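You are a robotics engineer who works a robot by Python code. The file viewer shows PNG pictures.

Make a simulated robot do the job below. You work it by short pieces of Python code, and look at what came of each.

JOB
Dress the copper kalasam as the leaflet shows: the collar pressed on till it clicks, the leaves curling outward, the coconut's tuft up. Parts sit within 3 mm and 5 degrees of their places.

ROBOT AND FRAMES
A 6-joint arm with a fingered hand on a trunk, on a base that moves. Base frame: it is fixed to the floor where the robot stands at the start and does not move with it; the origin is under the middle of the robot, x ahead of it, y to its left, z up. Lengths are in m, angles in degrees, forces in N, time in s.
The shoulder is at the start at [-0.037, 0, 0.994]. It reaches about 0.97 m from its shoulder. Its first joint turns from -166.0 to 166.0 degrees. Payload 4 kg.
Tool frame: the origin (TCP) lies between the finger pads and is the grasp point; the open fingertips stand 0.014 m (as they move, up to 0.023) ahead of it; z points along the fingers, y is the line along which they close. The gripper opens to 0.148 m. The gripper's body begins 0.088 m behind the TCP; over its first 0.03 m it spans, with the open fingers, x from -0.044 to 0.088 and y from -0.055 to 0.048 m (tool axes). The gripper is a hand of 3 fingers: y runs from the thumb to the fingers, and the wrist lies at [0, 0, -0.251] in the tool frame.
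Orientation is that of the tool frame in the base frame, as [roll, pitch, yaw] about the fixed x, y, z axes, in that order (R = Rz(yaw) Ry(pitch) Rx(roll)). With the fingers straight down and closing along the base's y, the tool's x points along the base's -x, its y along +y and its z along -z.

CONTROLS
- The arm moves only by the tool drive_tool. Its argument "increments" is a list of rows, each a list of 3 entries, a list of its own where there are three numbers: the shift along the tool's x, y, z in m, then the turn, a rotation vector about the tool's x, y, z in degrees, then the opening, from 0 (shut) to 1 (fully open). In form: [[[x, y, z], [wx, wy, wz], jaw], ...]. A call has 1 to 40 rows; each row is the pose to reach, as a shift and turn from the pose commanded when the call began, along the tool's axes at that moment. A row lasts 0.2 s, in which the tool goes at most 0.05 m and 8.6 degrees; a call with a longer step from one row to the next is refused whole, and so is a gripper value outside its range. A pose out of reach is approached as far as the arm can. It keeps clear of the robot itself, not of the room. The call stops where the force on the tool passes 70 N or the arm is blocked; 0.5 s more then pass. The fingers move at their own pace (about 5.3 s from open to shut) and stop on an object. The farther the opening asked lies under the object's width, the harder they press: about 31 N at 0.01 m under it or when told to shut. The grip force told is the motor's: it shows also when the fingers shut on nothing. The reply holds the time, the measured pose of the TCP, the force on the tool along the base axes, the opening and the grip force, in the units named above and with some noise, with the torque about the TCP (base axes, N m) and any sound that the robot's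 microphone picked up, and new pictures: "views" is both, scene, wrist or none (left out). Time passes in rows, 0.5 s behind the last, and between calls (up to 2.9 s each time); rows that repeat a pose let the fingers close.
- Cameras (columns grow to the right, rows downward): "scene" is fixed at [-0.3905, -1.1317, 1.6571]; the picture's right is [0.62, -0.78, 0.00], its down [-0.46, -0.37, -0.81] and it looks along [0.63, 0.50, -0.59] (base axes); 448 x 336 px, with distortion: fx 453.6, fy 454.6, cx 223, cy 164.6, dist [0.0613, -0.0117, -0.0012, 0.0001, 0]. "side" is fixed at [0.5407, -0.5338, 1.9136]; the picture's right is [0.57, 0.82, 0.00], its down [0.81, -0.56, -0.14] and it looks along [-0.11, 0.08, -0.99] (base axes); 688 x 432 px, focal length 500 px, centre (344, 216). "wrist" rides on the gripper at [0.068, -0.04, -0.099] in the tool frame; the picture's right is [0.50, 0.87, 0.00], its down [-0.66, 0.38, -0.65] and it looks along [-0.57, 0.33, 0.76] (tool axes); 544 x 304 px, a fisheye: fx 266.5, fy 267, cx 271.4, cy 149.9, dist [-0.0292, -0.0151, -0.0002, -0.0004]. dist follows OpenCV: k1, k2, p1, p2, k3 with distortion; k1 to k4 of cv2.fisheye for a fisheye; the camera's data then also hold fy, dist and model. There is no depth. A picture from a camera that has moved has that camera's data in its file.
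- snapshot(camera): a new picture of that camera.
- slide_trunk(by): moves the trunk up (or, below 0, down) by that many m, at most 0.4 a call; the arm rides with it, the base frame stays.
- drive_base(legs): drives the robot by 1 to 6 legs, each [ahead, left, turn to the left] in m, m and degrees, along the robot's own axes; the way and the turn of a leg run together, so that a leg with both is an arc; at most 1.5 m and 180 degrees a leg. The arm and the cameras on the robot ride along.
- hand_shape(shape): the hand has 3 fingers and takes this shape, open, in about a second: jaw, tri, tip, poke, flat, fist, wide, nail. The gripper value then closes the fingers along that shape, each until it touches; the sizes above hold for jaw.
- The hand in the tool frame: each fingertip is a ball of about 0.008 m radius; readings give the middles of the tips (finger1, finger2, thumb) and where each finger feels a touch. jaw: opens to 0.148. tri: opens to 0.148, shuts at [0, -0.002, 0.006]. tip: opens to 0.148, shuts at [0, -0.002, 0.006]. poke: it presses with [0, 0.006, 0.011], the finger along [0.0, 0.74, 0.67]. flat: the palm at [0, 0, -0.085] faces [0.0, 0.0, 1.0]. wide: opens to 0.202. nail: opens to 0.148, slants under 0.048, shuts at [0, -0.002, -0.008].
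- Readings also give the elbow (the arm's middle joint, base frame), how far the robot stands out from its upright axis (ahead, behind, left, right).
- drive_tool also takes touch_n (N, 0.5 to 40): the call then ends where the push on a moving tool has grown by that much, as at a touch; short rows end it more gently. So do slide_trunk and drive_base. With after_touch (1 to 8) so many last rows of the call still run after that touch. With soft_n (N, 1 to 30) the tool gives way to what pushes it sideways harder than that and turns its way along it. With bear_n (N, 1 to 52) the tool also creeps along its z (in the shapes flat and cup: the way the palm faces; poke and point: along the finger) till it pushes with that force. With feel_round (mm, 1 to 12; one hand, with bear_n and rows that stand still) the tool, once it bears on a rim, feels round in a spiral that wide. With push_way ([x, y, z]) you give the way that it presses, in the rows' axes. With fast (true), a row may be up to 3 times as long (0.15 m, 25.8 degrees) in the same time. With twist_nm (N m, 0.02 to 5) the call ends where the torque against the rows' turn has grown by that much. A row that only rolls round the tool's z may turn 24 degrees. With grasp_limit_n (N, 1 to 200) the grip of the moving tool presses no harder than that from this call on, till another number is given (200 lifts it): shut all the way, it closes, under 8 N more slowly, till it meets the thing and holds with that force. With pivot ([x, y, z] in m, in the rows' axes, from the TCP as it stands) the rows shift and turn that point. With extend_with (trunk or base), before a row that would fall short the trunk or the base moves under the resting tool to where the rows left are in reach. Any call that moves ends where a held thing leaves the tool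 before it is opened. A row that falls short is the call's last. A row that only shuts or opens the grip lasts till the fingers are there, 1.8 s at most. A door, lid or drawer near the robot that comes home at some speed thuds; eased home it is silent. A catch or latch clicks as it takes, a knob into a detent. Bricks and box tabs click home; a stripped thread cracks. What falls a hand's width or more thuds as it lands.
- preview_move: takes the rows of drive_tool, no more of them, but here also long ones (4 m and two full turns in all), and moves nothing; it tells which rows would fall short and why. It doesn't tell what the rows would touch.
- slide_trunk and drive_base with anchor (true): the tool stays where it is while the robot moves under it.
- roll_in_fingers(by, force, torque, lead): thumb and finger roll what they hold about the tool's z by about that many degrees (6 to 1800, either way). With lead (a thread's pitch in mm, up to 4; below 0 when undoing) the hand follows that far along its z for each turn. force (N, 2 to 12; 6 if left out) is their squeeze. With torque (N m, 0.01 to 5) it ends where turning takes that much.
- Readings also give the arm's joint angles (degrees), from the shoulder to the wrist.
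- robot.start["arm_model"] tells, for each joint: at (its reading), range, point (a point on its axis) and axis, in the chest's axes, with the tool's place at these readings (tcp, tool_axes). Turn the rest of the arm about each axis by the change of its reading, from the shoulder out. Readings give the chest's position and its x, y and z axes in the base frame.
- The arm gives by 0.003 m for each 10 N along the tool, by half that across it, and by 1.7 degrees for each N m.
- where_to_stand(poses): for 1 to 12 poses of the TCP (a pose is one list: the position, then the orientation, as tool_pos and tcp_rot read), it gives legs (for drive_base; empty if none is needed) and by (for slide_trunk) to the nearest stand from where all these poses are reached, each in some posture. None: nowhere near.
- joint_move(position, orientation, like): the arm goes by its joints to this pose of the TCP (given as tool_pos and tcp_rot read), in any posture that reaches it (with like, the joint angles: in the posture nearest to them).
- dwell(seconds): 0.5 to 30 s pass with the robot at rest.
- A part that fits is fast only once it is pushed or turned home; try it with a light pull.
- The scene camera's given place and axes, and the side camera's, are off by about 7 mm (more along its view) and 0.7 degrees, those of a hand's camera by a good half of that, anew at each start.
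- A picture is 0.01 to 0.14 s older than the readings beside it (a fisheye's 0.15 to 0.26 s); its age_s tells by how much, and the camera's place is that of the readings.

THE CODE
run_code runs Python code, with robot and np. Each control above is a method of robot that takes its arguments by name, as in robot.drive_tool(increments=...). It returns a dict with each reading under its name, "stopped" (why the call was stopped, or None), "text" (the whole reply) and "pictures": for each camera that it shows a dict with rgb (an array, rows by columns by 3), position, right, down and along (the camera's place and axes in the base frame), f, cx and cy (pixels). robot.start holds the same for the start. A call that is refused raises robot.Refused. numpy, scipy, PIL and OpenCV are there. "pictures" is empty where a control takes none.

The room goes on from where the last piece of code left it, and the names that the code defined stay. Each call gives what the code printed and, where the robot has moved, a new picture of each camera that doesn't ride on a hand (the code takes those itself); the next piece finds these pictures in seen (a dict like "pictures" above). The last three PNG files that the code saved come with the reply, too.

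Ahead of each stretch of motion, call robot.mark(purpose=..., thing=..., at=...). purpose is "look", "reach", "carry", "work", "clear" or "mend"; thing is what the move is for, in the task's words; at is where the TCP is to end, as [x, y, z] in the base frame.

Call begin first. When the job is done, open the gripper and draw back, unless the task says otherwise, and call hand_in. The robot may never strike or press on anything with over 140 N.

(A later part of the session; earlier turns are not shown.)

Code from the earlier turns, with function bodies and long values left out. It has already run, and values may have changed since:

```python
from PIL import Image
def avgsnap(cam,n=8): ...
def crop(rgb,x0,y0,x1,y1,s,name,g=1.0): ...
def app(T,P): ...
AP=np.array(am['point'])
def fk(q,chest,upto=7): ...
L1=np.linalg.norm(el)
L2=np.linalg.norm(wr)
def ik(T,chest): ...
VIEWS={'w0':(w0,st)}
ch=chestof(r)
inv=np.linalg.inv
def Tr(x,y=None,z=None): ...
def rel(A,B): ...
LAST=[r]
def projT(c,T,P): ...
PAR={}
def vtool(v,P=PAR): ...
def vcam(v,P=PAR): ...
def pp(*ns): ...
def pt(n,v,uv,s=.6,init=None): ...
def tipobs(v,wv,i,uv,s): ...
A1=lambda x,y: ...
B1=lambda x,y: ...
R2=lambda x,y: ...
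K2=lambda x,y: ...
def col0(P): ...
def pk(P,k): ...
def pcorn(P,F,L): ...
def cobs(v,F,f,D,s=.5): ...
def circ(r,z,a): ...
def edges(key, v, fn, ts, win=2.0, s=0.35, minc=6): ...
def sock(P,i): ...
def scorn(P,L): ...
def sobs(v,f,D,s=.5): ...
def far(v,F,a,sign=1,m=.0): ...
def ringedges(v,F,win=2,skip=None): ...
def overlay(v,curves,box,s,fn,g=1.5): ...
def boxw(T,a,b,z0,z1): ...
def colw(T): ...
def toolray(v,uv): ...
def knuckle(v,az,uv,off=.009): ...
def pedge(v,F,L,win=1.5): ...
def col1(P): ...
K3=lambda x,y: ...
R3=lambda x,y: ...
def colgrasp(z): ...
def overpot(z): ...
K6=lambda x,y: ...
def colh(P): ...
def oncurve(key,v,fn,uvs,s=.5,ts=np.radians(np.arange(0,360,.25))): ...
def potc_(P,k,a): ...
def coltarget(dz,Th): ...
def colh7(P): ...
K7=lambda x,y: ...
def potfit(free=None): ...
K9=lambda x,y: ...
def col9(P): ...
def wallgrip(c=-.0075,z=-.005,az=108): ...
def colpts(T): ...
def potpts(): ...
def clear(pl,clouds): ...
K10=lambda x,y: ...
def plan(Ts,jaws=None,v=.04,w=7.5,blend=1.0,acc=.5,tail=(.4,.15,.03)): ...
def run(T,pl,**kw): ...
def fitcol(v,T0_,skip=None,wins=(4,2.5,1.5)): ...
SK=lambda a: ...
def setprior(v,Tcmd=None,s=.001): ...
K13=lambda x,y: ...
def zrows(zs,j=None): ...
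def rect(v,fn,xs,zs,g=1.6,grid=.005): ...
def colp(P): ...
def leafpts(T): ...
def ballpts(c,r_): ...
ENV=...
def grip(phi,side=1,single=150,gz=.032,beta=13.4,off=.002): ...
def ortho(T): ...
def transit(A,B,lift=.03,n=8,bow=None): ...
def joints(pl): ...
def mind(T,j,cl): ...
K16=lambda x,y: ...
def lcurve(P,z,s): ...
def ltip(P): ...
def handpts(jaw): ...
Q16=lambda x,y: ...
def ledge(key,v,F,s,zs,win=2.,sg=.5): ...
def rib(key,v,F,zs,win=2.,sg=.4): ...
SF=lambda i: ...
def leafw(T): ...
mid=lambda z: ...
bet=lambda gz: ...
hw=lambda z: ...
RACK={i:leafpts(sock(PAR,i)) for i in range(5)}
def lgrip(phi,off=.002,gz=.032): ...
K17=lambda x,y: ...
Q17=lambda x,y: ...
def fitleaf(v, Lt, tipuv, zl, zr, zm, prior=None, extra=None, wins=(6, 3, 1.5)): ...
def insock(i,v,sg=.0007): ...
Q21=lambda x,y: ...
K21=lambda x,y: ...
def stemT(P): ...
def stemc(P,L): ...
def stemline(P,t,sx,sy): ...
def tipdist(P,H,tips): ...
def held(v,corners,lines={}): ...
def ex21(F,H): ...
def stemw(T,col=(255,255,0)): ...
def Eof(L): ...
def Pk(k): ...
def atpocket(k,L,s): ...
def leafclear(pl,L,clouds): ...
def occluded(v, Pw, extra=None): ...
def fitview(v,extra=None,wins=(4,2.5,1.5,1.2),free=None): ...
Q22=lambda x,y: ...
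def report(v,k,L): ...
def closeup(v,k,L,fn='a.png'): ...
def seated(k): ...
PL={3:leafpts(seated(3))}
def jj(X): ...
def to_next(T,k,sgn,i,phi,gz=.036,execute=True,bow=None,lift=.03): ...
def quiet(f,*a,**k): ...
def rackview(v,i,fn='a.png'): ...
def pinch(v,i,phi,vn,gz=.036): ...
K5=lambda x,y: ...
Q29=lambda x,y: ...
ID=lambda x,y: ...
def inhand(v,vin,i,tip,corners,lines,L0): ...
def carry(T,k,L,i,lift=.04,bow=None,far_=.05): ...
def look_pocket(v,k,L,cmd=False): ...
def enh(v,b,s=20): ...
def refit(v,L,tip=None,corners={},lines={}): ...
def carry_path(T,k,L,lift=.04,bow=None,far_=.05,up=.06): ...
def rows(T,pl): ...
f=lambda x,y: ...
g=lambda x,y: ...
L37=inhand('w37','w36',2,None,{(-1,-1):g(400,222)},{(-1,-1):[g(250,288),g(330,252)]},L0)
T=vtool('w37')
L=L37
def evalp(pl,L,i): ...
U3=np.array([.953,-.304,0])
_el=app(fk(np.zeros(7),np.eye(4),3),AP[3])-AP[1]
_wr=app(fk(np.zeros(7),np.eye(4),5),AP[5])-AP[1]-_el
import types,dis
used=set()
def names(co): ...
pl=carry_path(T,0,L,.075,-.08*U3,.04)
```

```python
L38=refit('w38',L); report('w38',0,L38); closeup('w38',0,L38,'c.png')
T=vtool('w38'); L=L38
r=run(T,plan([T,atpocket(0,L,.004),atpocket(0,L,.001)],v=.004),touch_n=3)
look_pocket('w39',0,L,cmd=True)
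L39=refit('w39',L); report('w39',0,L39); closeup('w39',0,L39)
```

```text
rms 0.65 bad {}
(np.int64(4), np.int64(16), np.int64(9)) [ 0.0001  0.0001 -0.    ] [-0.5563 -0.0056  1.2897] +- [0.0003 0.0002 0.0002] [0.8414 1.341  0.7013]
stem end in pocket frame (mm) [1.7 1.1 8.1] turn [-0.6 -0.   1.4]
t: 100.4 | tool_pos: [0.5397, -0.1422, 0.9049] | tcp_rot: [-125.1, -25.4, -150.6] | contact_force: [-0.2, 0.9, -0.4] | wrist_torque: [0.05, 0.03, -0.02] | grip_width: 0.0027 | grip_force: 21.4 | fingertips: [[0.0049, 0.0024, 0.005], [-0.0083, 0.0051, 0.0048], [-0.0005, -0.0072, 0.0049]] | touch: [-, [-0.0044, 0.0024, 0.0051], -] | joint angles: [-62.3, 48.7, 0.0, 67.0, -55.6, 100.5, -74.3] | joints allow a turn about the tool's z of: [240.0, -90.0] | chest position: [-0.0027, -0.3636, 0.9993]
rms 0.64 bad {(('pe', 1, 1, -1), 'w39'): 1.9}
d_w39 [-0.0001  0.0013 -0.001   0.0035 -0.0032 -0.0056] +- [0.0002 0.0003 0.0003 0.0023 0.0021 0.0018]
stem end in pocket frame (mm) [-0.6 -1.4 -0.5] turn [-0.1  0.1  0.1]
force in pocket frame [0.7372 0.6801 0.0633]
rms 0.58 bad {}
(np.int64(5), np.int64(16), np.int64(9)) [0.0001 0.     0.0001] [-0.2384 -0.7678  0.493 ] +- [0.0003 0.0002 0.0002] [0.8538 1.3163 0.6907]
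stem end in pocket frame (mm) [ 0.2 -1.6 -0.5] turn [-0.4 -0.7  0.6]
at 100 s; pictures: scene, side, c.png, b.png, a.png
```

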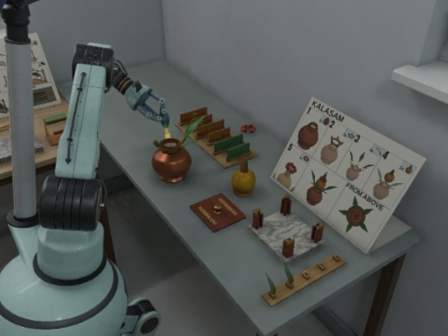

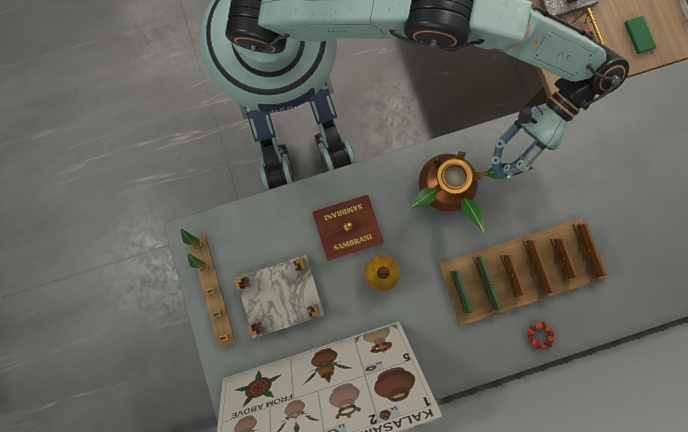

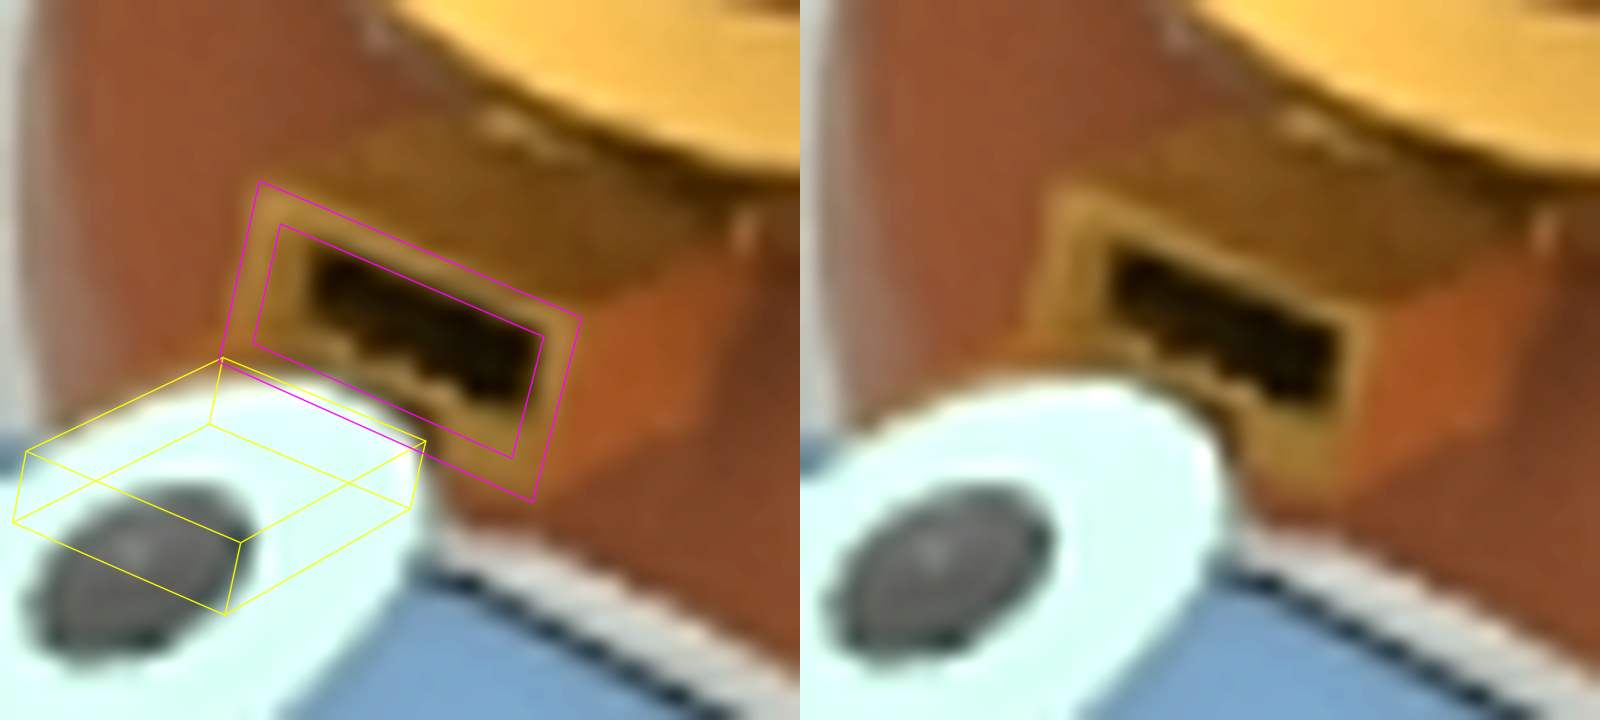

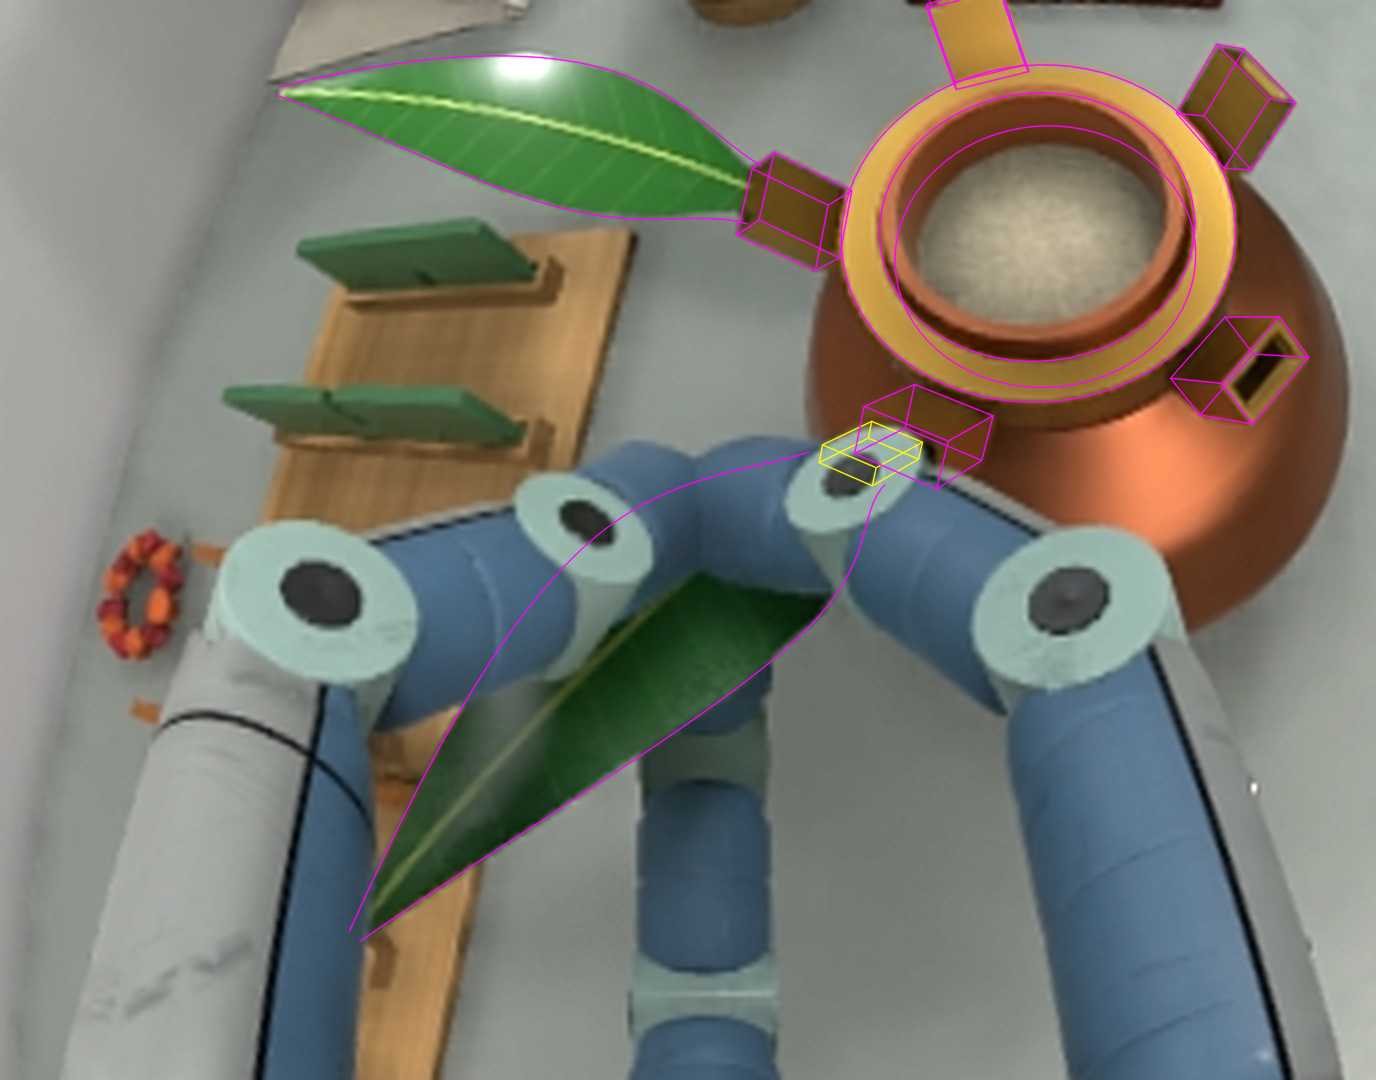

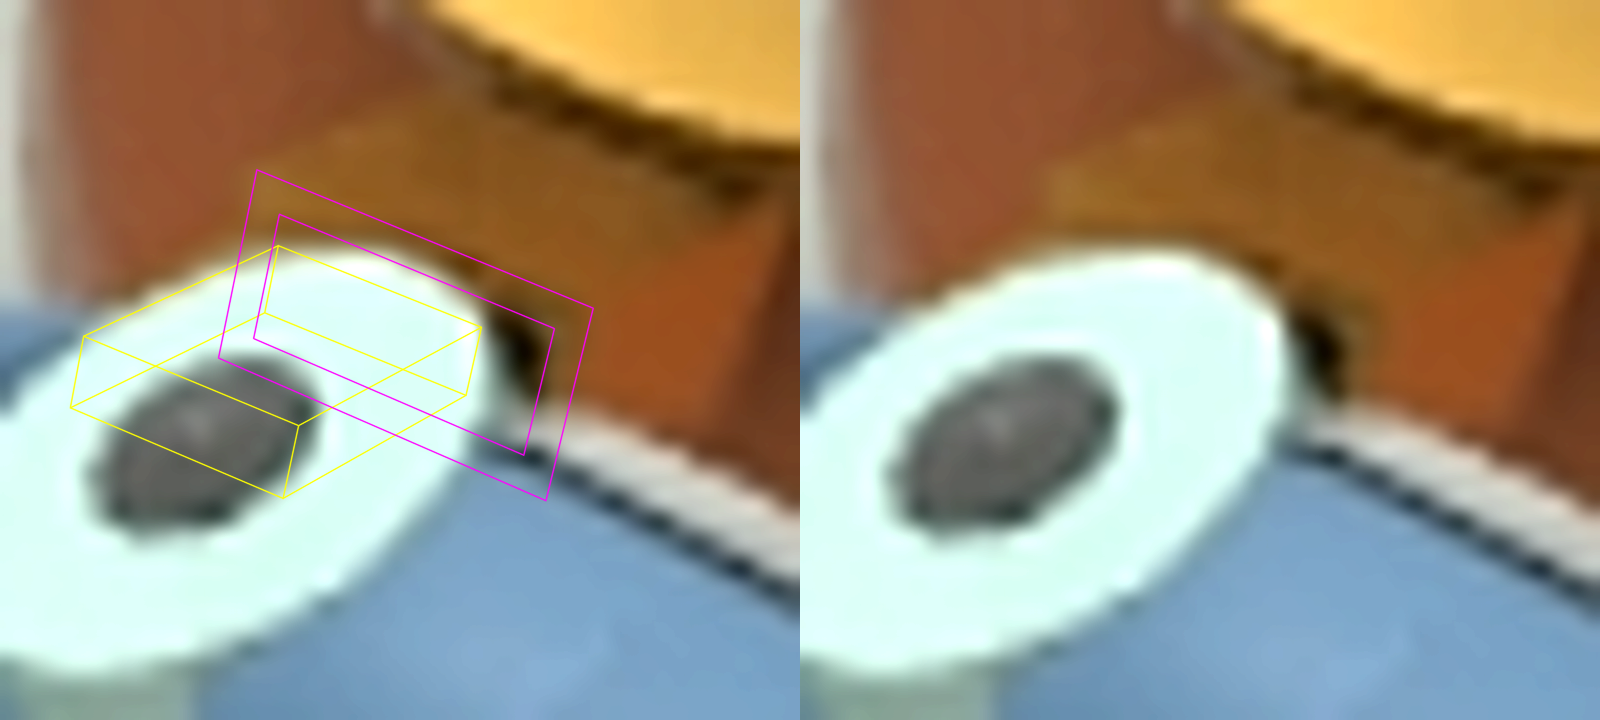

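```python
T=vtool('w39'); L=L39@Tr(-.0003,.0004,0); report('w39',0,L)
robot.mark(purpose='work',thing='leaf',at=list(atpocket(0,L,-.0153)[:3,3]))
r=run(T,plan([T,atpocket(0,L,-.001),atpocket(0,L,-.003),atpocket(0,L,-.018)],v=.0025,tail=()),touch_n=3)
look_pocket('w40',0,L39,cmd=False)
L40=refit('w40',L39); report('w40',0,L40); closeup('w40',0,L40)
```

```text
stem end in pocket frame (mm) [-0.1 -1.2 -0.5] turn [-0.4 -0.7  0.6]
t: 101.6 | tool_pos: [0.538, -0.1423, 0.904] | tcp_rot: [-124.9, -25.9, -151.2] | contact_force: [0.1, 0.4, 0.2] | wrist_torque: [0.02, 0.01, 0.04] | grip_width: 0.0027 | grip_force: 28.2 | fingertips: [[0.0049, 0.0024, 0.005], [-0.0083, 0.0051, 0.0048], [-0.0001, -0.006, 0.0038]] | touch: [-, [-0.0044, 0.002, 0.005], -] | joint angles: [-62.3, 49.5, 0.0, 66.0, -55.3, 101.3, -74.6] | joints allow a turn about the tool's z of: [240.0, -90.0] | chest position: [-0.0028, -0.3636, 0.9992] | stopped in row 4: the force on the tool changed by as much as was asked; the commanded pose now lies on the row's line, as far along as the tool got
STOPPED stopped in row 4: the force on the tool changed by as much as was asked; the commanded pose now lies on the row's line, as far along as the tool got
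rms 0.51 bad {}
d_w40 [ 0.0009  0.0002  0.0004 -0.0009 -0.0007  0.0001] +- [0.0002 0.0003 0.0003 0.0024 0.0021 0.0018]
stem end in pocket frame (mm) [ 0.6  1.2 -1.8] turn [ 0.2 -0.2 -0. ]
force in pocket frame [0.1828 0.1475 0.3935]
rms 0.57 bad {}
(np.int64(5), np.int64(16), np.int64(9)) [ 0.     -0.0001  0.0003] [-0.7608 -0.0379  0.5464] +- [0.0003 0.0002 0.0002] [0.8568 1.3191 0.6985]
stem end in pocket frame (mm) [ 0.7  0.3 -1.6] turn [-0.6 -0.2  0.5]
at 102 s; pictures: scene, side, b.png, a.png
```

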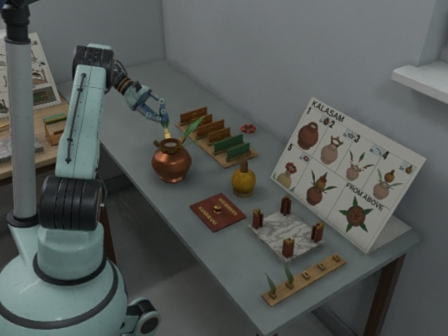

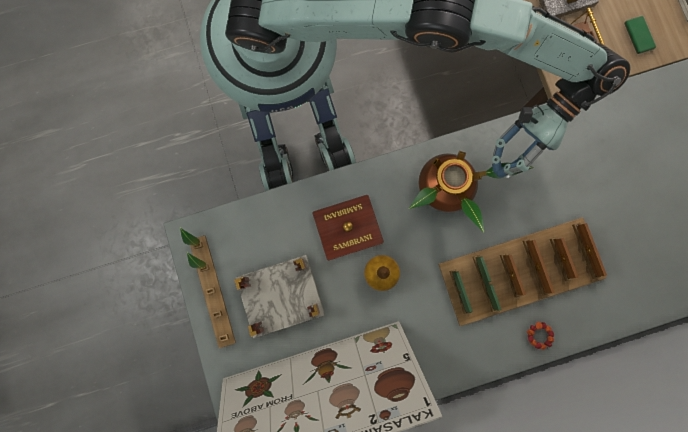

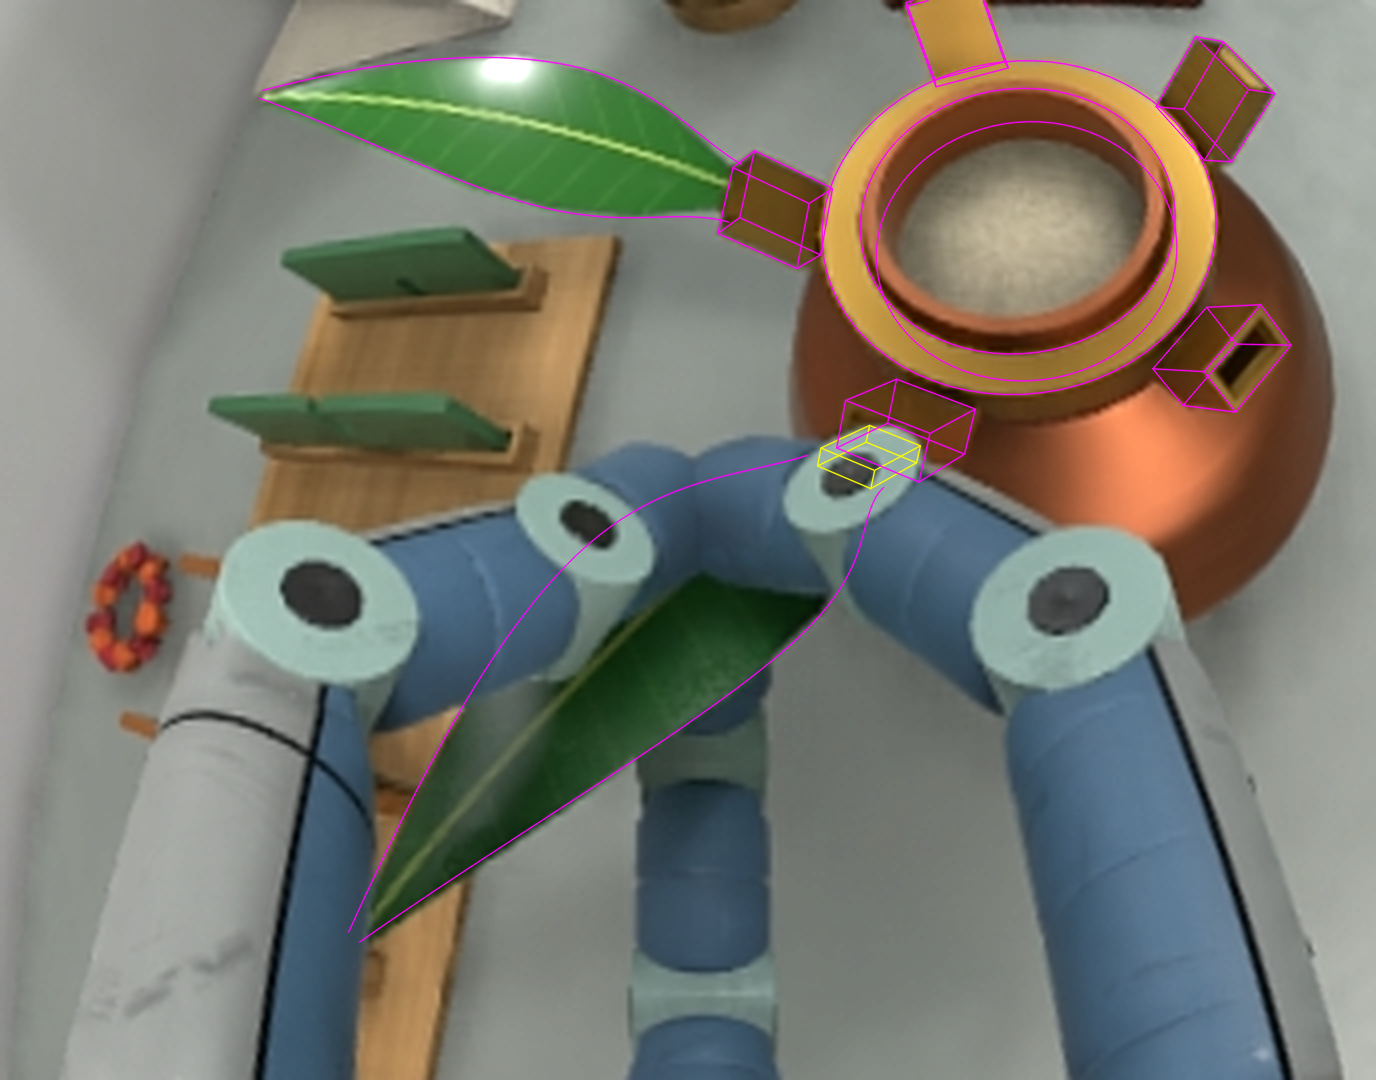

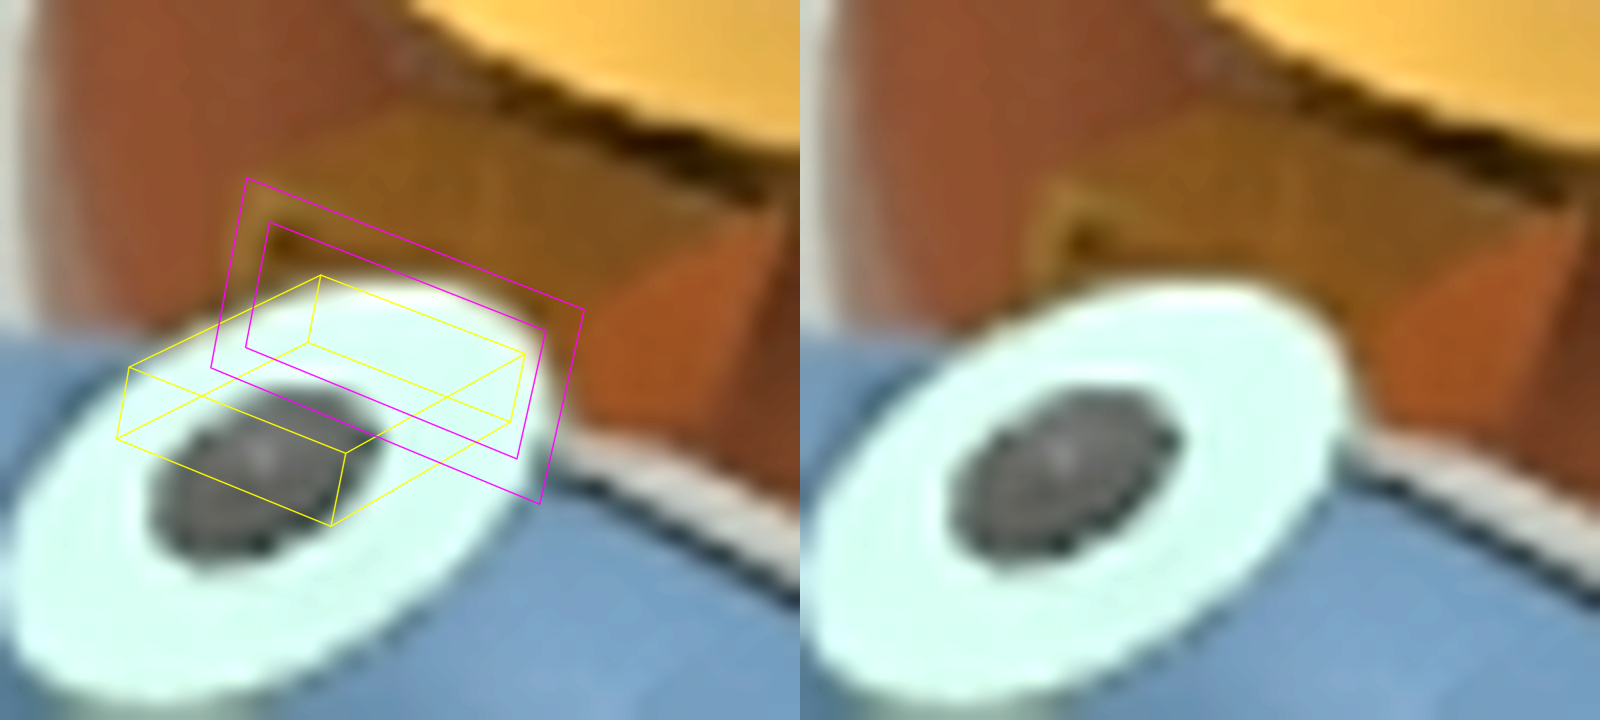

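```python
VIEWS['s40']=(avgsnap('side',20),None); VIEWS['c40']=(avgsnap('scene',20),None)
ims=[]
for v_,h_,s_ in (('s40',16,26),('c40',16,26)):
    c_=projT(VIEWS[v_][0],vcam(v_),Pk(0)[:3,3])[0].astype(int); b_=(c_[0]-h_,c_[1]-h_+4,c_[0]+h_,c_[1]+h_-4)
    Lw=vtool('w40')@L40
    i1=overlay(v_,stemw(Lw)+leafw(Lw)+colw(colp(PAR)),b_,s_,None,1.6); i2=crop(VIEWS[v_][0]['rgb'],*b_,s_,None,1.6)
    ims.append(np.hstack([np.array(i1),np.array(i2)]))
Image.fromarray(np.vstack(ims)).save('a.png')
b_=(300,94,338,122)
Image.fromarray(np.vstack([enh(v_,b_,16) for v_ in('w38','w39','w40')])).save('b.png')
print(app(inv(Pk(0)),vcam('w40')[:3,3]),PAR['stem'],PAR['cg'])
```

```text
[-0.0632  0.0657  0.1454] [0.0015 0.0048 0.0122 0.0005 0.0308] [0.0369 0.0294 0.0109 0.052  0.0078 0.6568 0.0078 0.0043]
at 102 s; pictures: a.png, b.png
```

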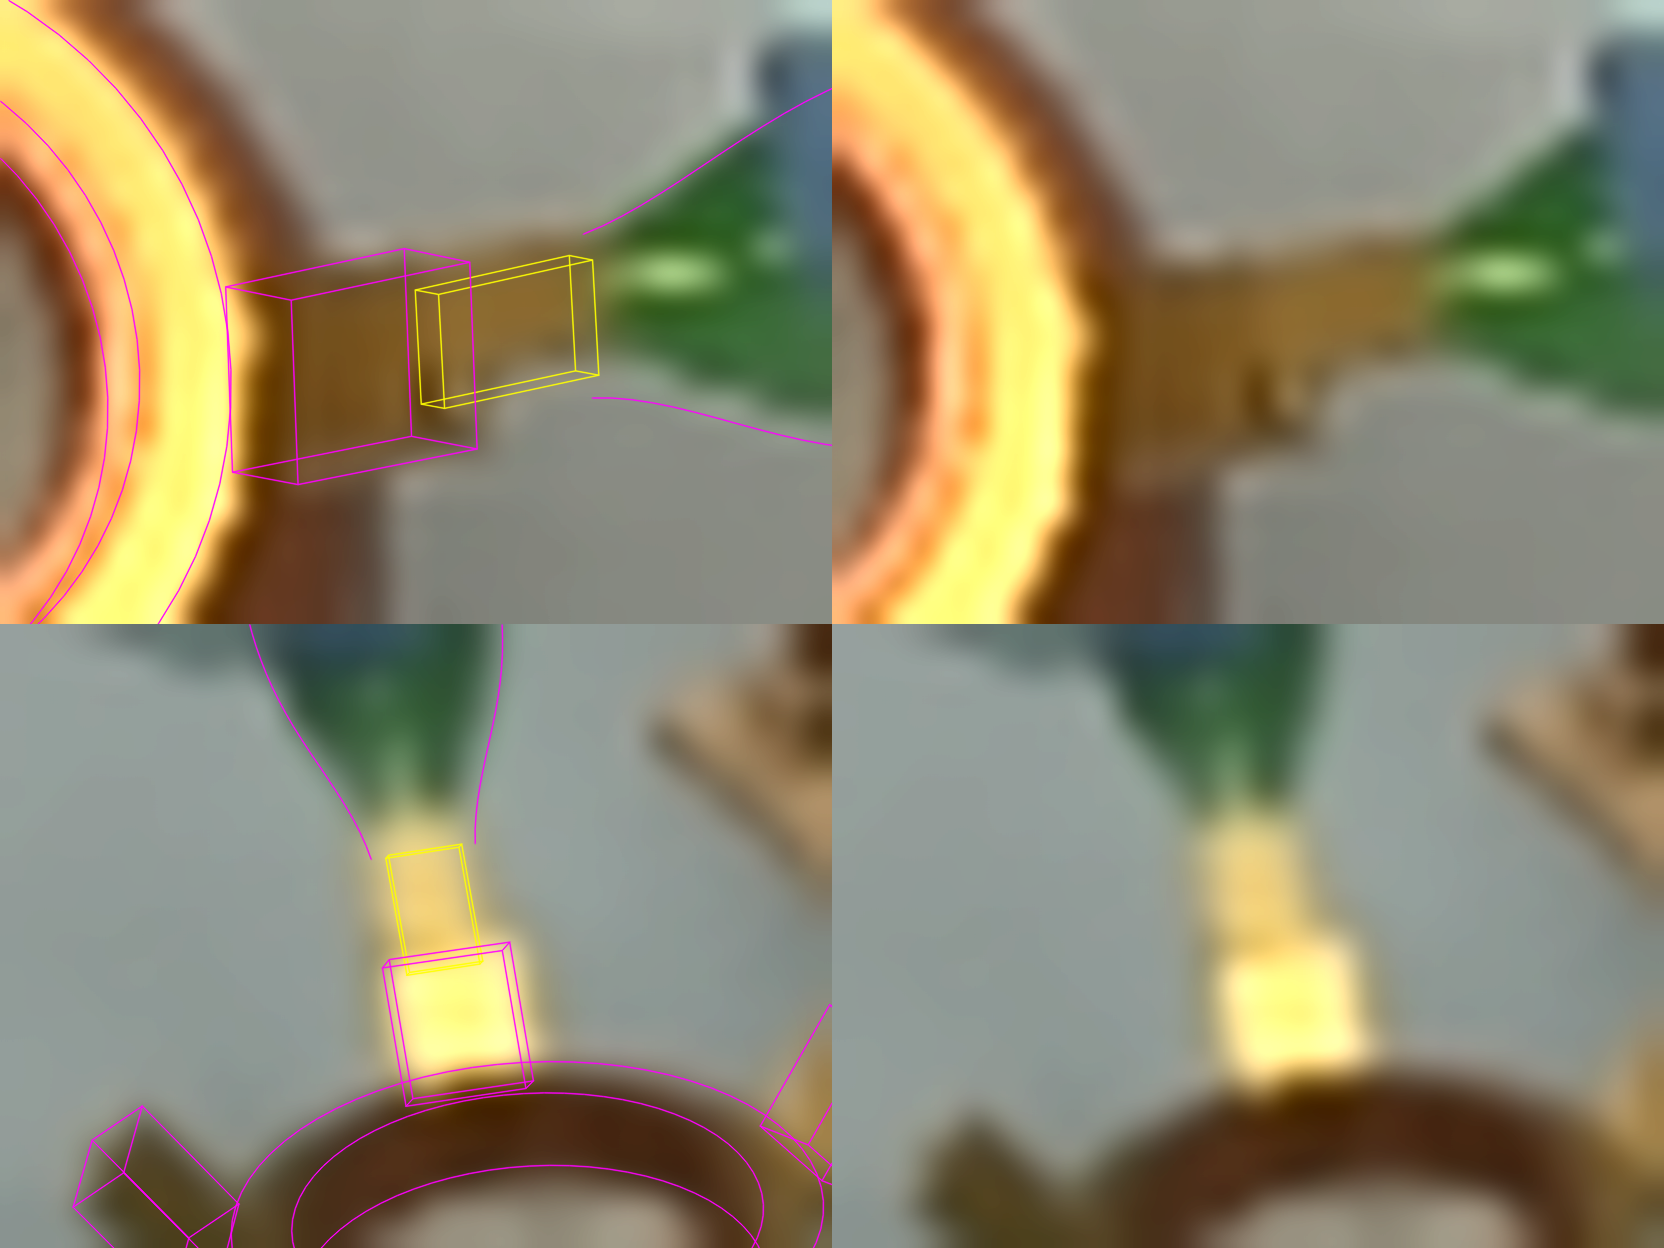

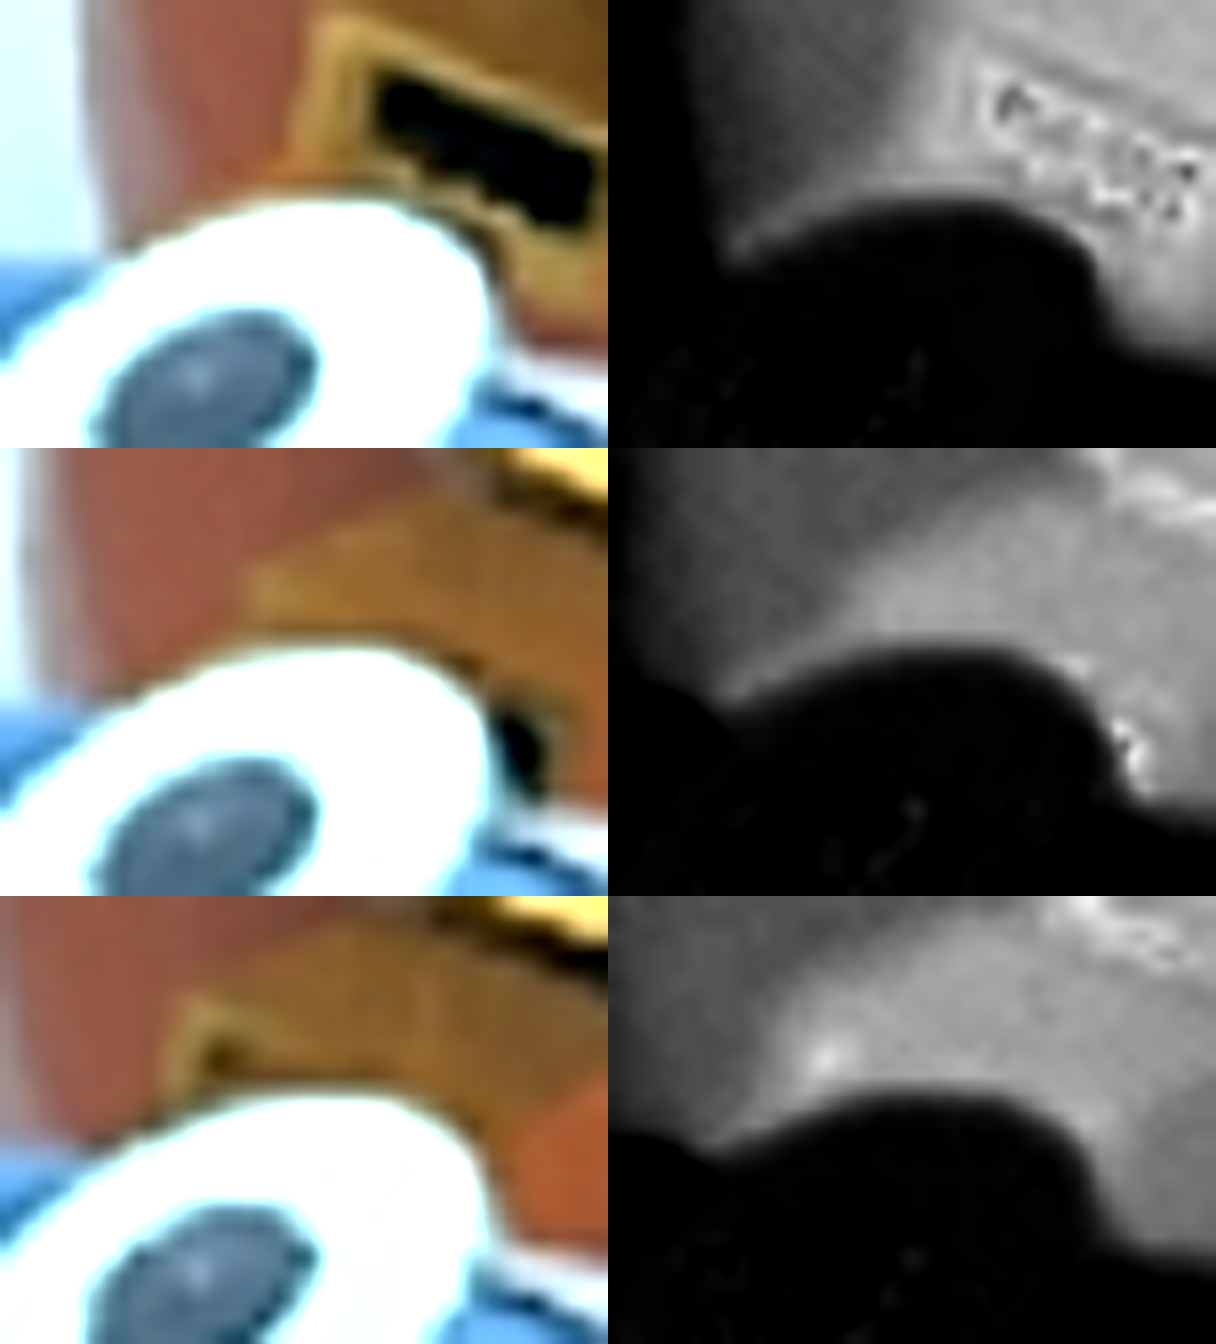

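```python
T=vtool('w40')
def shiftL(v,k,L,want):
    # shift the in-hand pose so that its stem end lies at 'want' in the pocket frame
    p=rel(Pk(k),vtool(v)@Eof(L))[0]; d=Pk(k)[:3,:3]@(np.array(want)-p)
    return inv(vtool(v))@Tr(d)@vtool(v)@L
L=shiftL('w40',0,L40,[-.0012,.0018,-.0002]); report('w40',0,L)
Rp=Pk(0)[:3,:3]; mv=lambda x,y,z:Tr(Rp@np.array([x,y,z]))@T
pl=[(mv(.0006,-.0008,.0003),0.),(mv(.001,-.0014,.0001),0.),(mv(.001,-.0014,-.001),0.)]+[(mv(.001,-.0015,z),0.) for z in np.arange(-.003,-.0195,-.0023)]
r=run(T,pl,touch_n=3)
look_pocket('w41',0,L,cmd=False)
def outer(v,k,L,fn='c.png'):
    n=v[1:]; VIEWS['s'+n]=(avgsnap('side',14),None); VIEWS['c'+n]=(avgsnap('scene',14),None); ims=[]
    for v_ in ('s'+n,'c'+n):
        c_=projT(VIEWS[v_][0],vcam(v_),Pk(k)[:3,3])[0].astype(int); b_=(c_[0]-16,c_[1]-14,c_[0]+16,c_[1]+14); Lw=vtool(v)@L
        ims.append(np.hstack([np.array(overlay(v_,stemw(Lw)+leafw(Lw)+colw(colp(PAR)),b_,24,None,1.6)),np.array(crop(VIEWS[v_][0]['rgb'],*b_,24,None,1.6))]))
    Image.fromarray(np.vstack(ims)).save(fn)
outer('w41',0,L)
```

```text
stem end in pocket frame (mm) [-1.2  1.8 -0.2] turn [-0.6 -0.2  0.5]
t: 104.4 | tool_pos: [0.5352, -0.1489, 0.892] | tcp_rot: [-125.0, -25.8, -151.2] | contact_force: [1.7, 1.9, 1.0] | wrist_torque: [0.05, 0.0, 0.0] | grip_width: 0.0033 | grip_force: 26.1 | fingertips: [[0.0051, 0.0018, 0.0035], [-0.0075, 0.0042, 0.0055], [-0.0001, -0.006, 0.0038]] | touch: [-, [-0.0046, 0.0018, 0.0054], -] | joint angles: [-61.9, 49.0, 0.0, 69.0, -55.2, 99.4, -72.7] | joints allow a turn about the tool's z of: [240.0, -100.0] | chest position: [-0.0027, -0.3635, 0.9992] | stopped in row 11: the force on the tool changed by as much as was asked; the commanded pose now lies on the row's line, as far along as the tool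 got
STOPPED stopped in row 11: the force on the tool changed by as much as was asked; the commanded pose now lies on the row's line, as far along as the tool got
rms 0.53 bad {}
d_w41 [ 0.0014  0.0004  0.0007  0.     -0.0007 -0.0023] +- [0.0002 0.0002 0.0002 0.0023 0.002  0.0017]
stem end in pocket frame (mm) [ -0.2   0.3 -14.9] turn [-0.6 -0.3  0.5]
force in pocket frame [ 1.3943 -0.3027  2.3376]
at 104 s; pictures: scene, side, a.png, b.png, c.png
```

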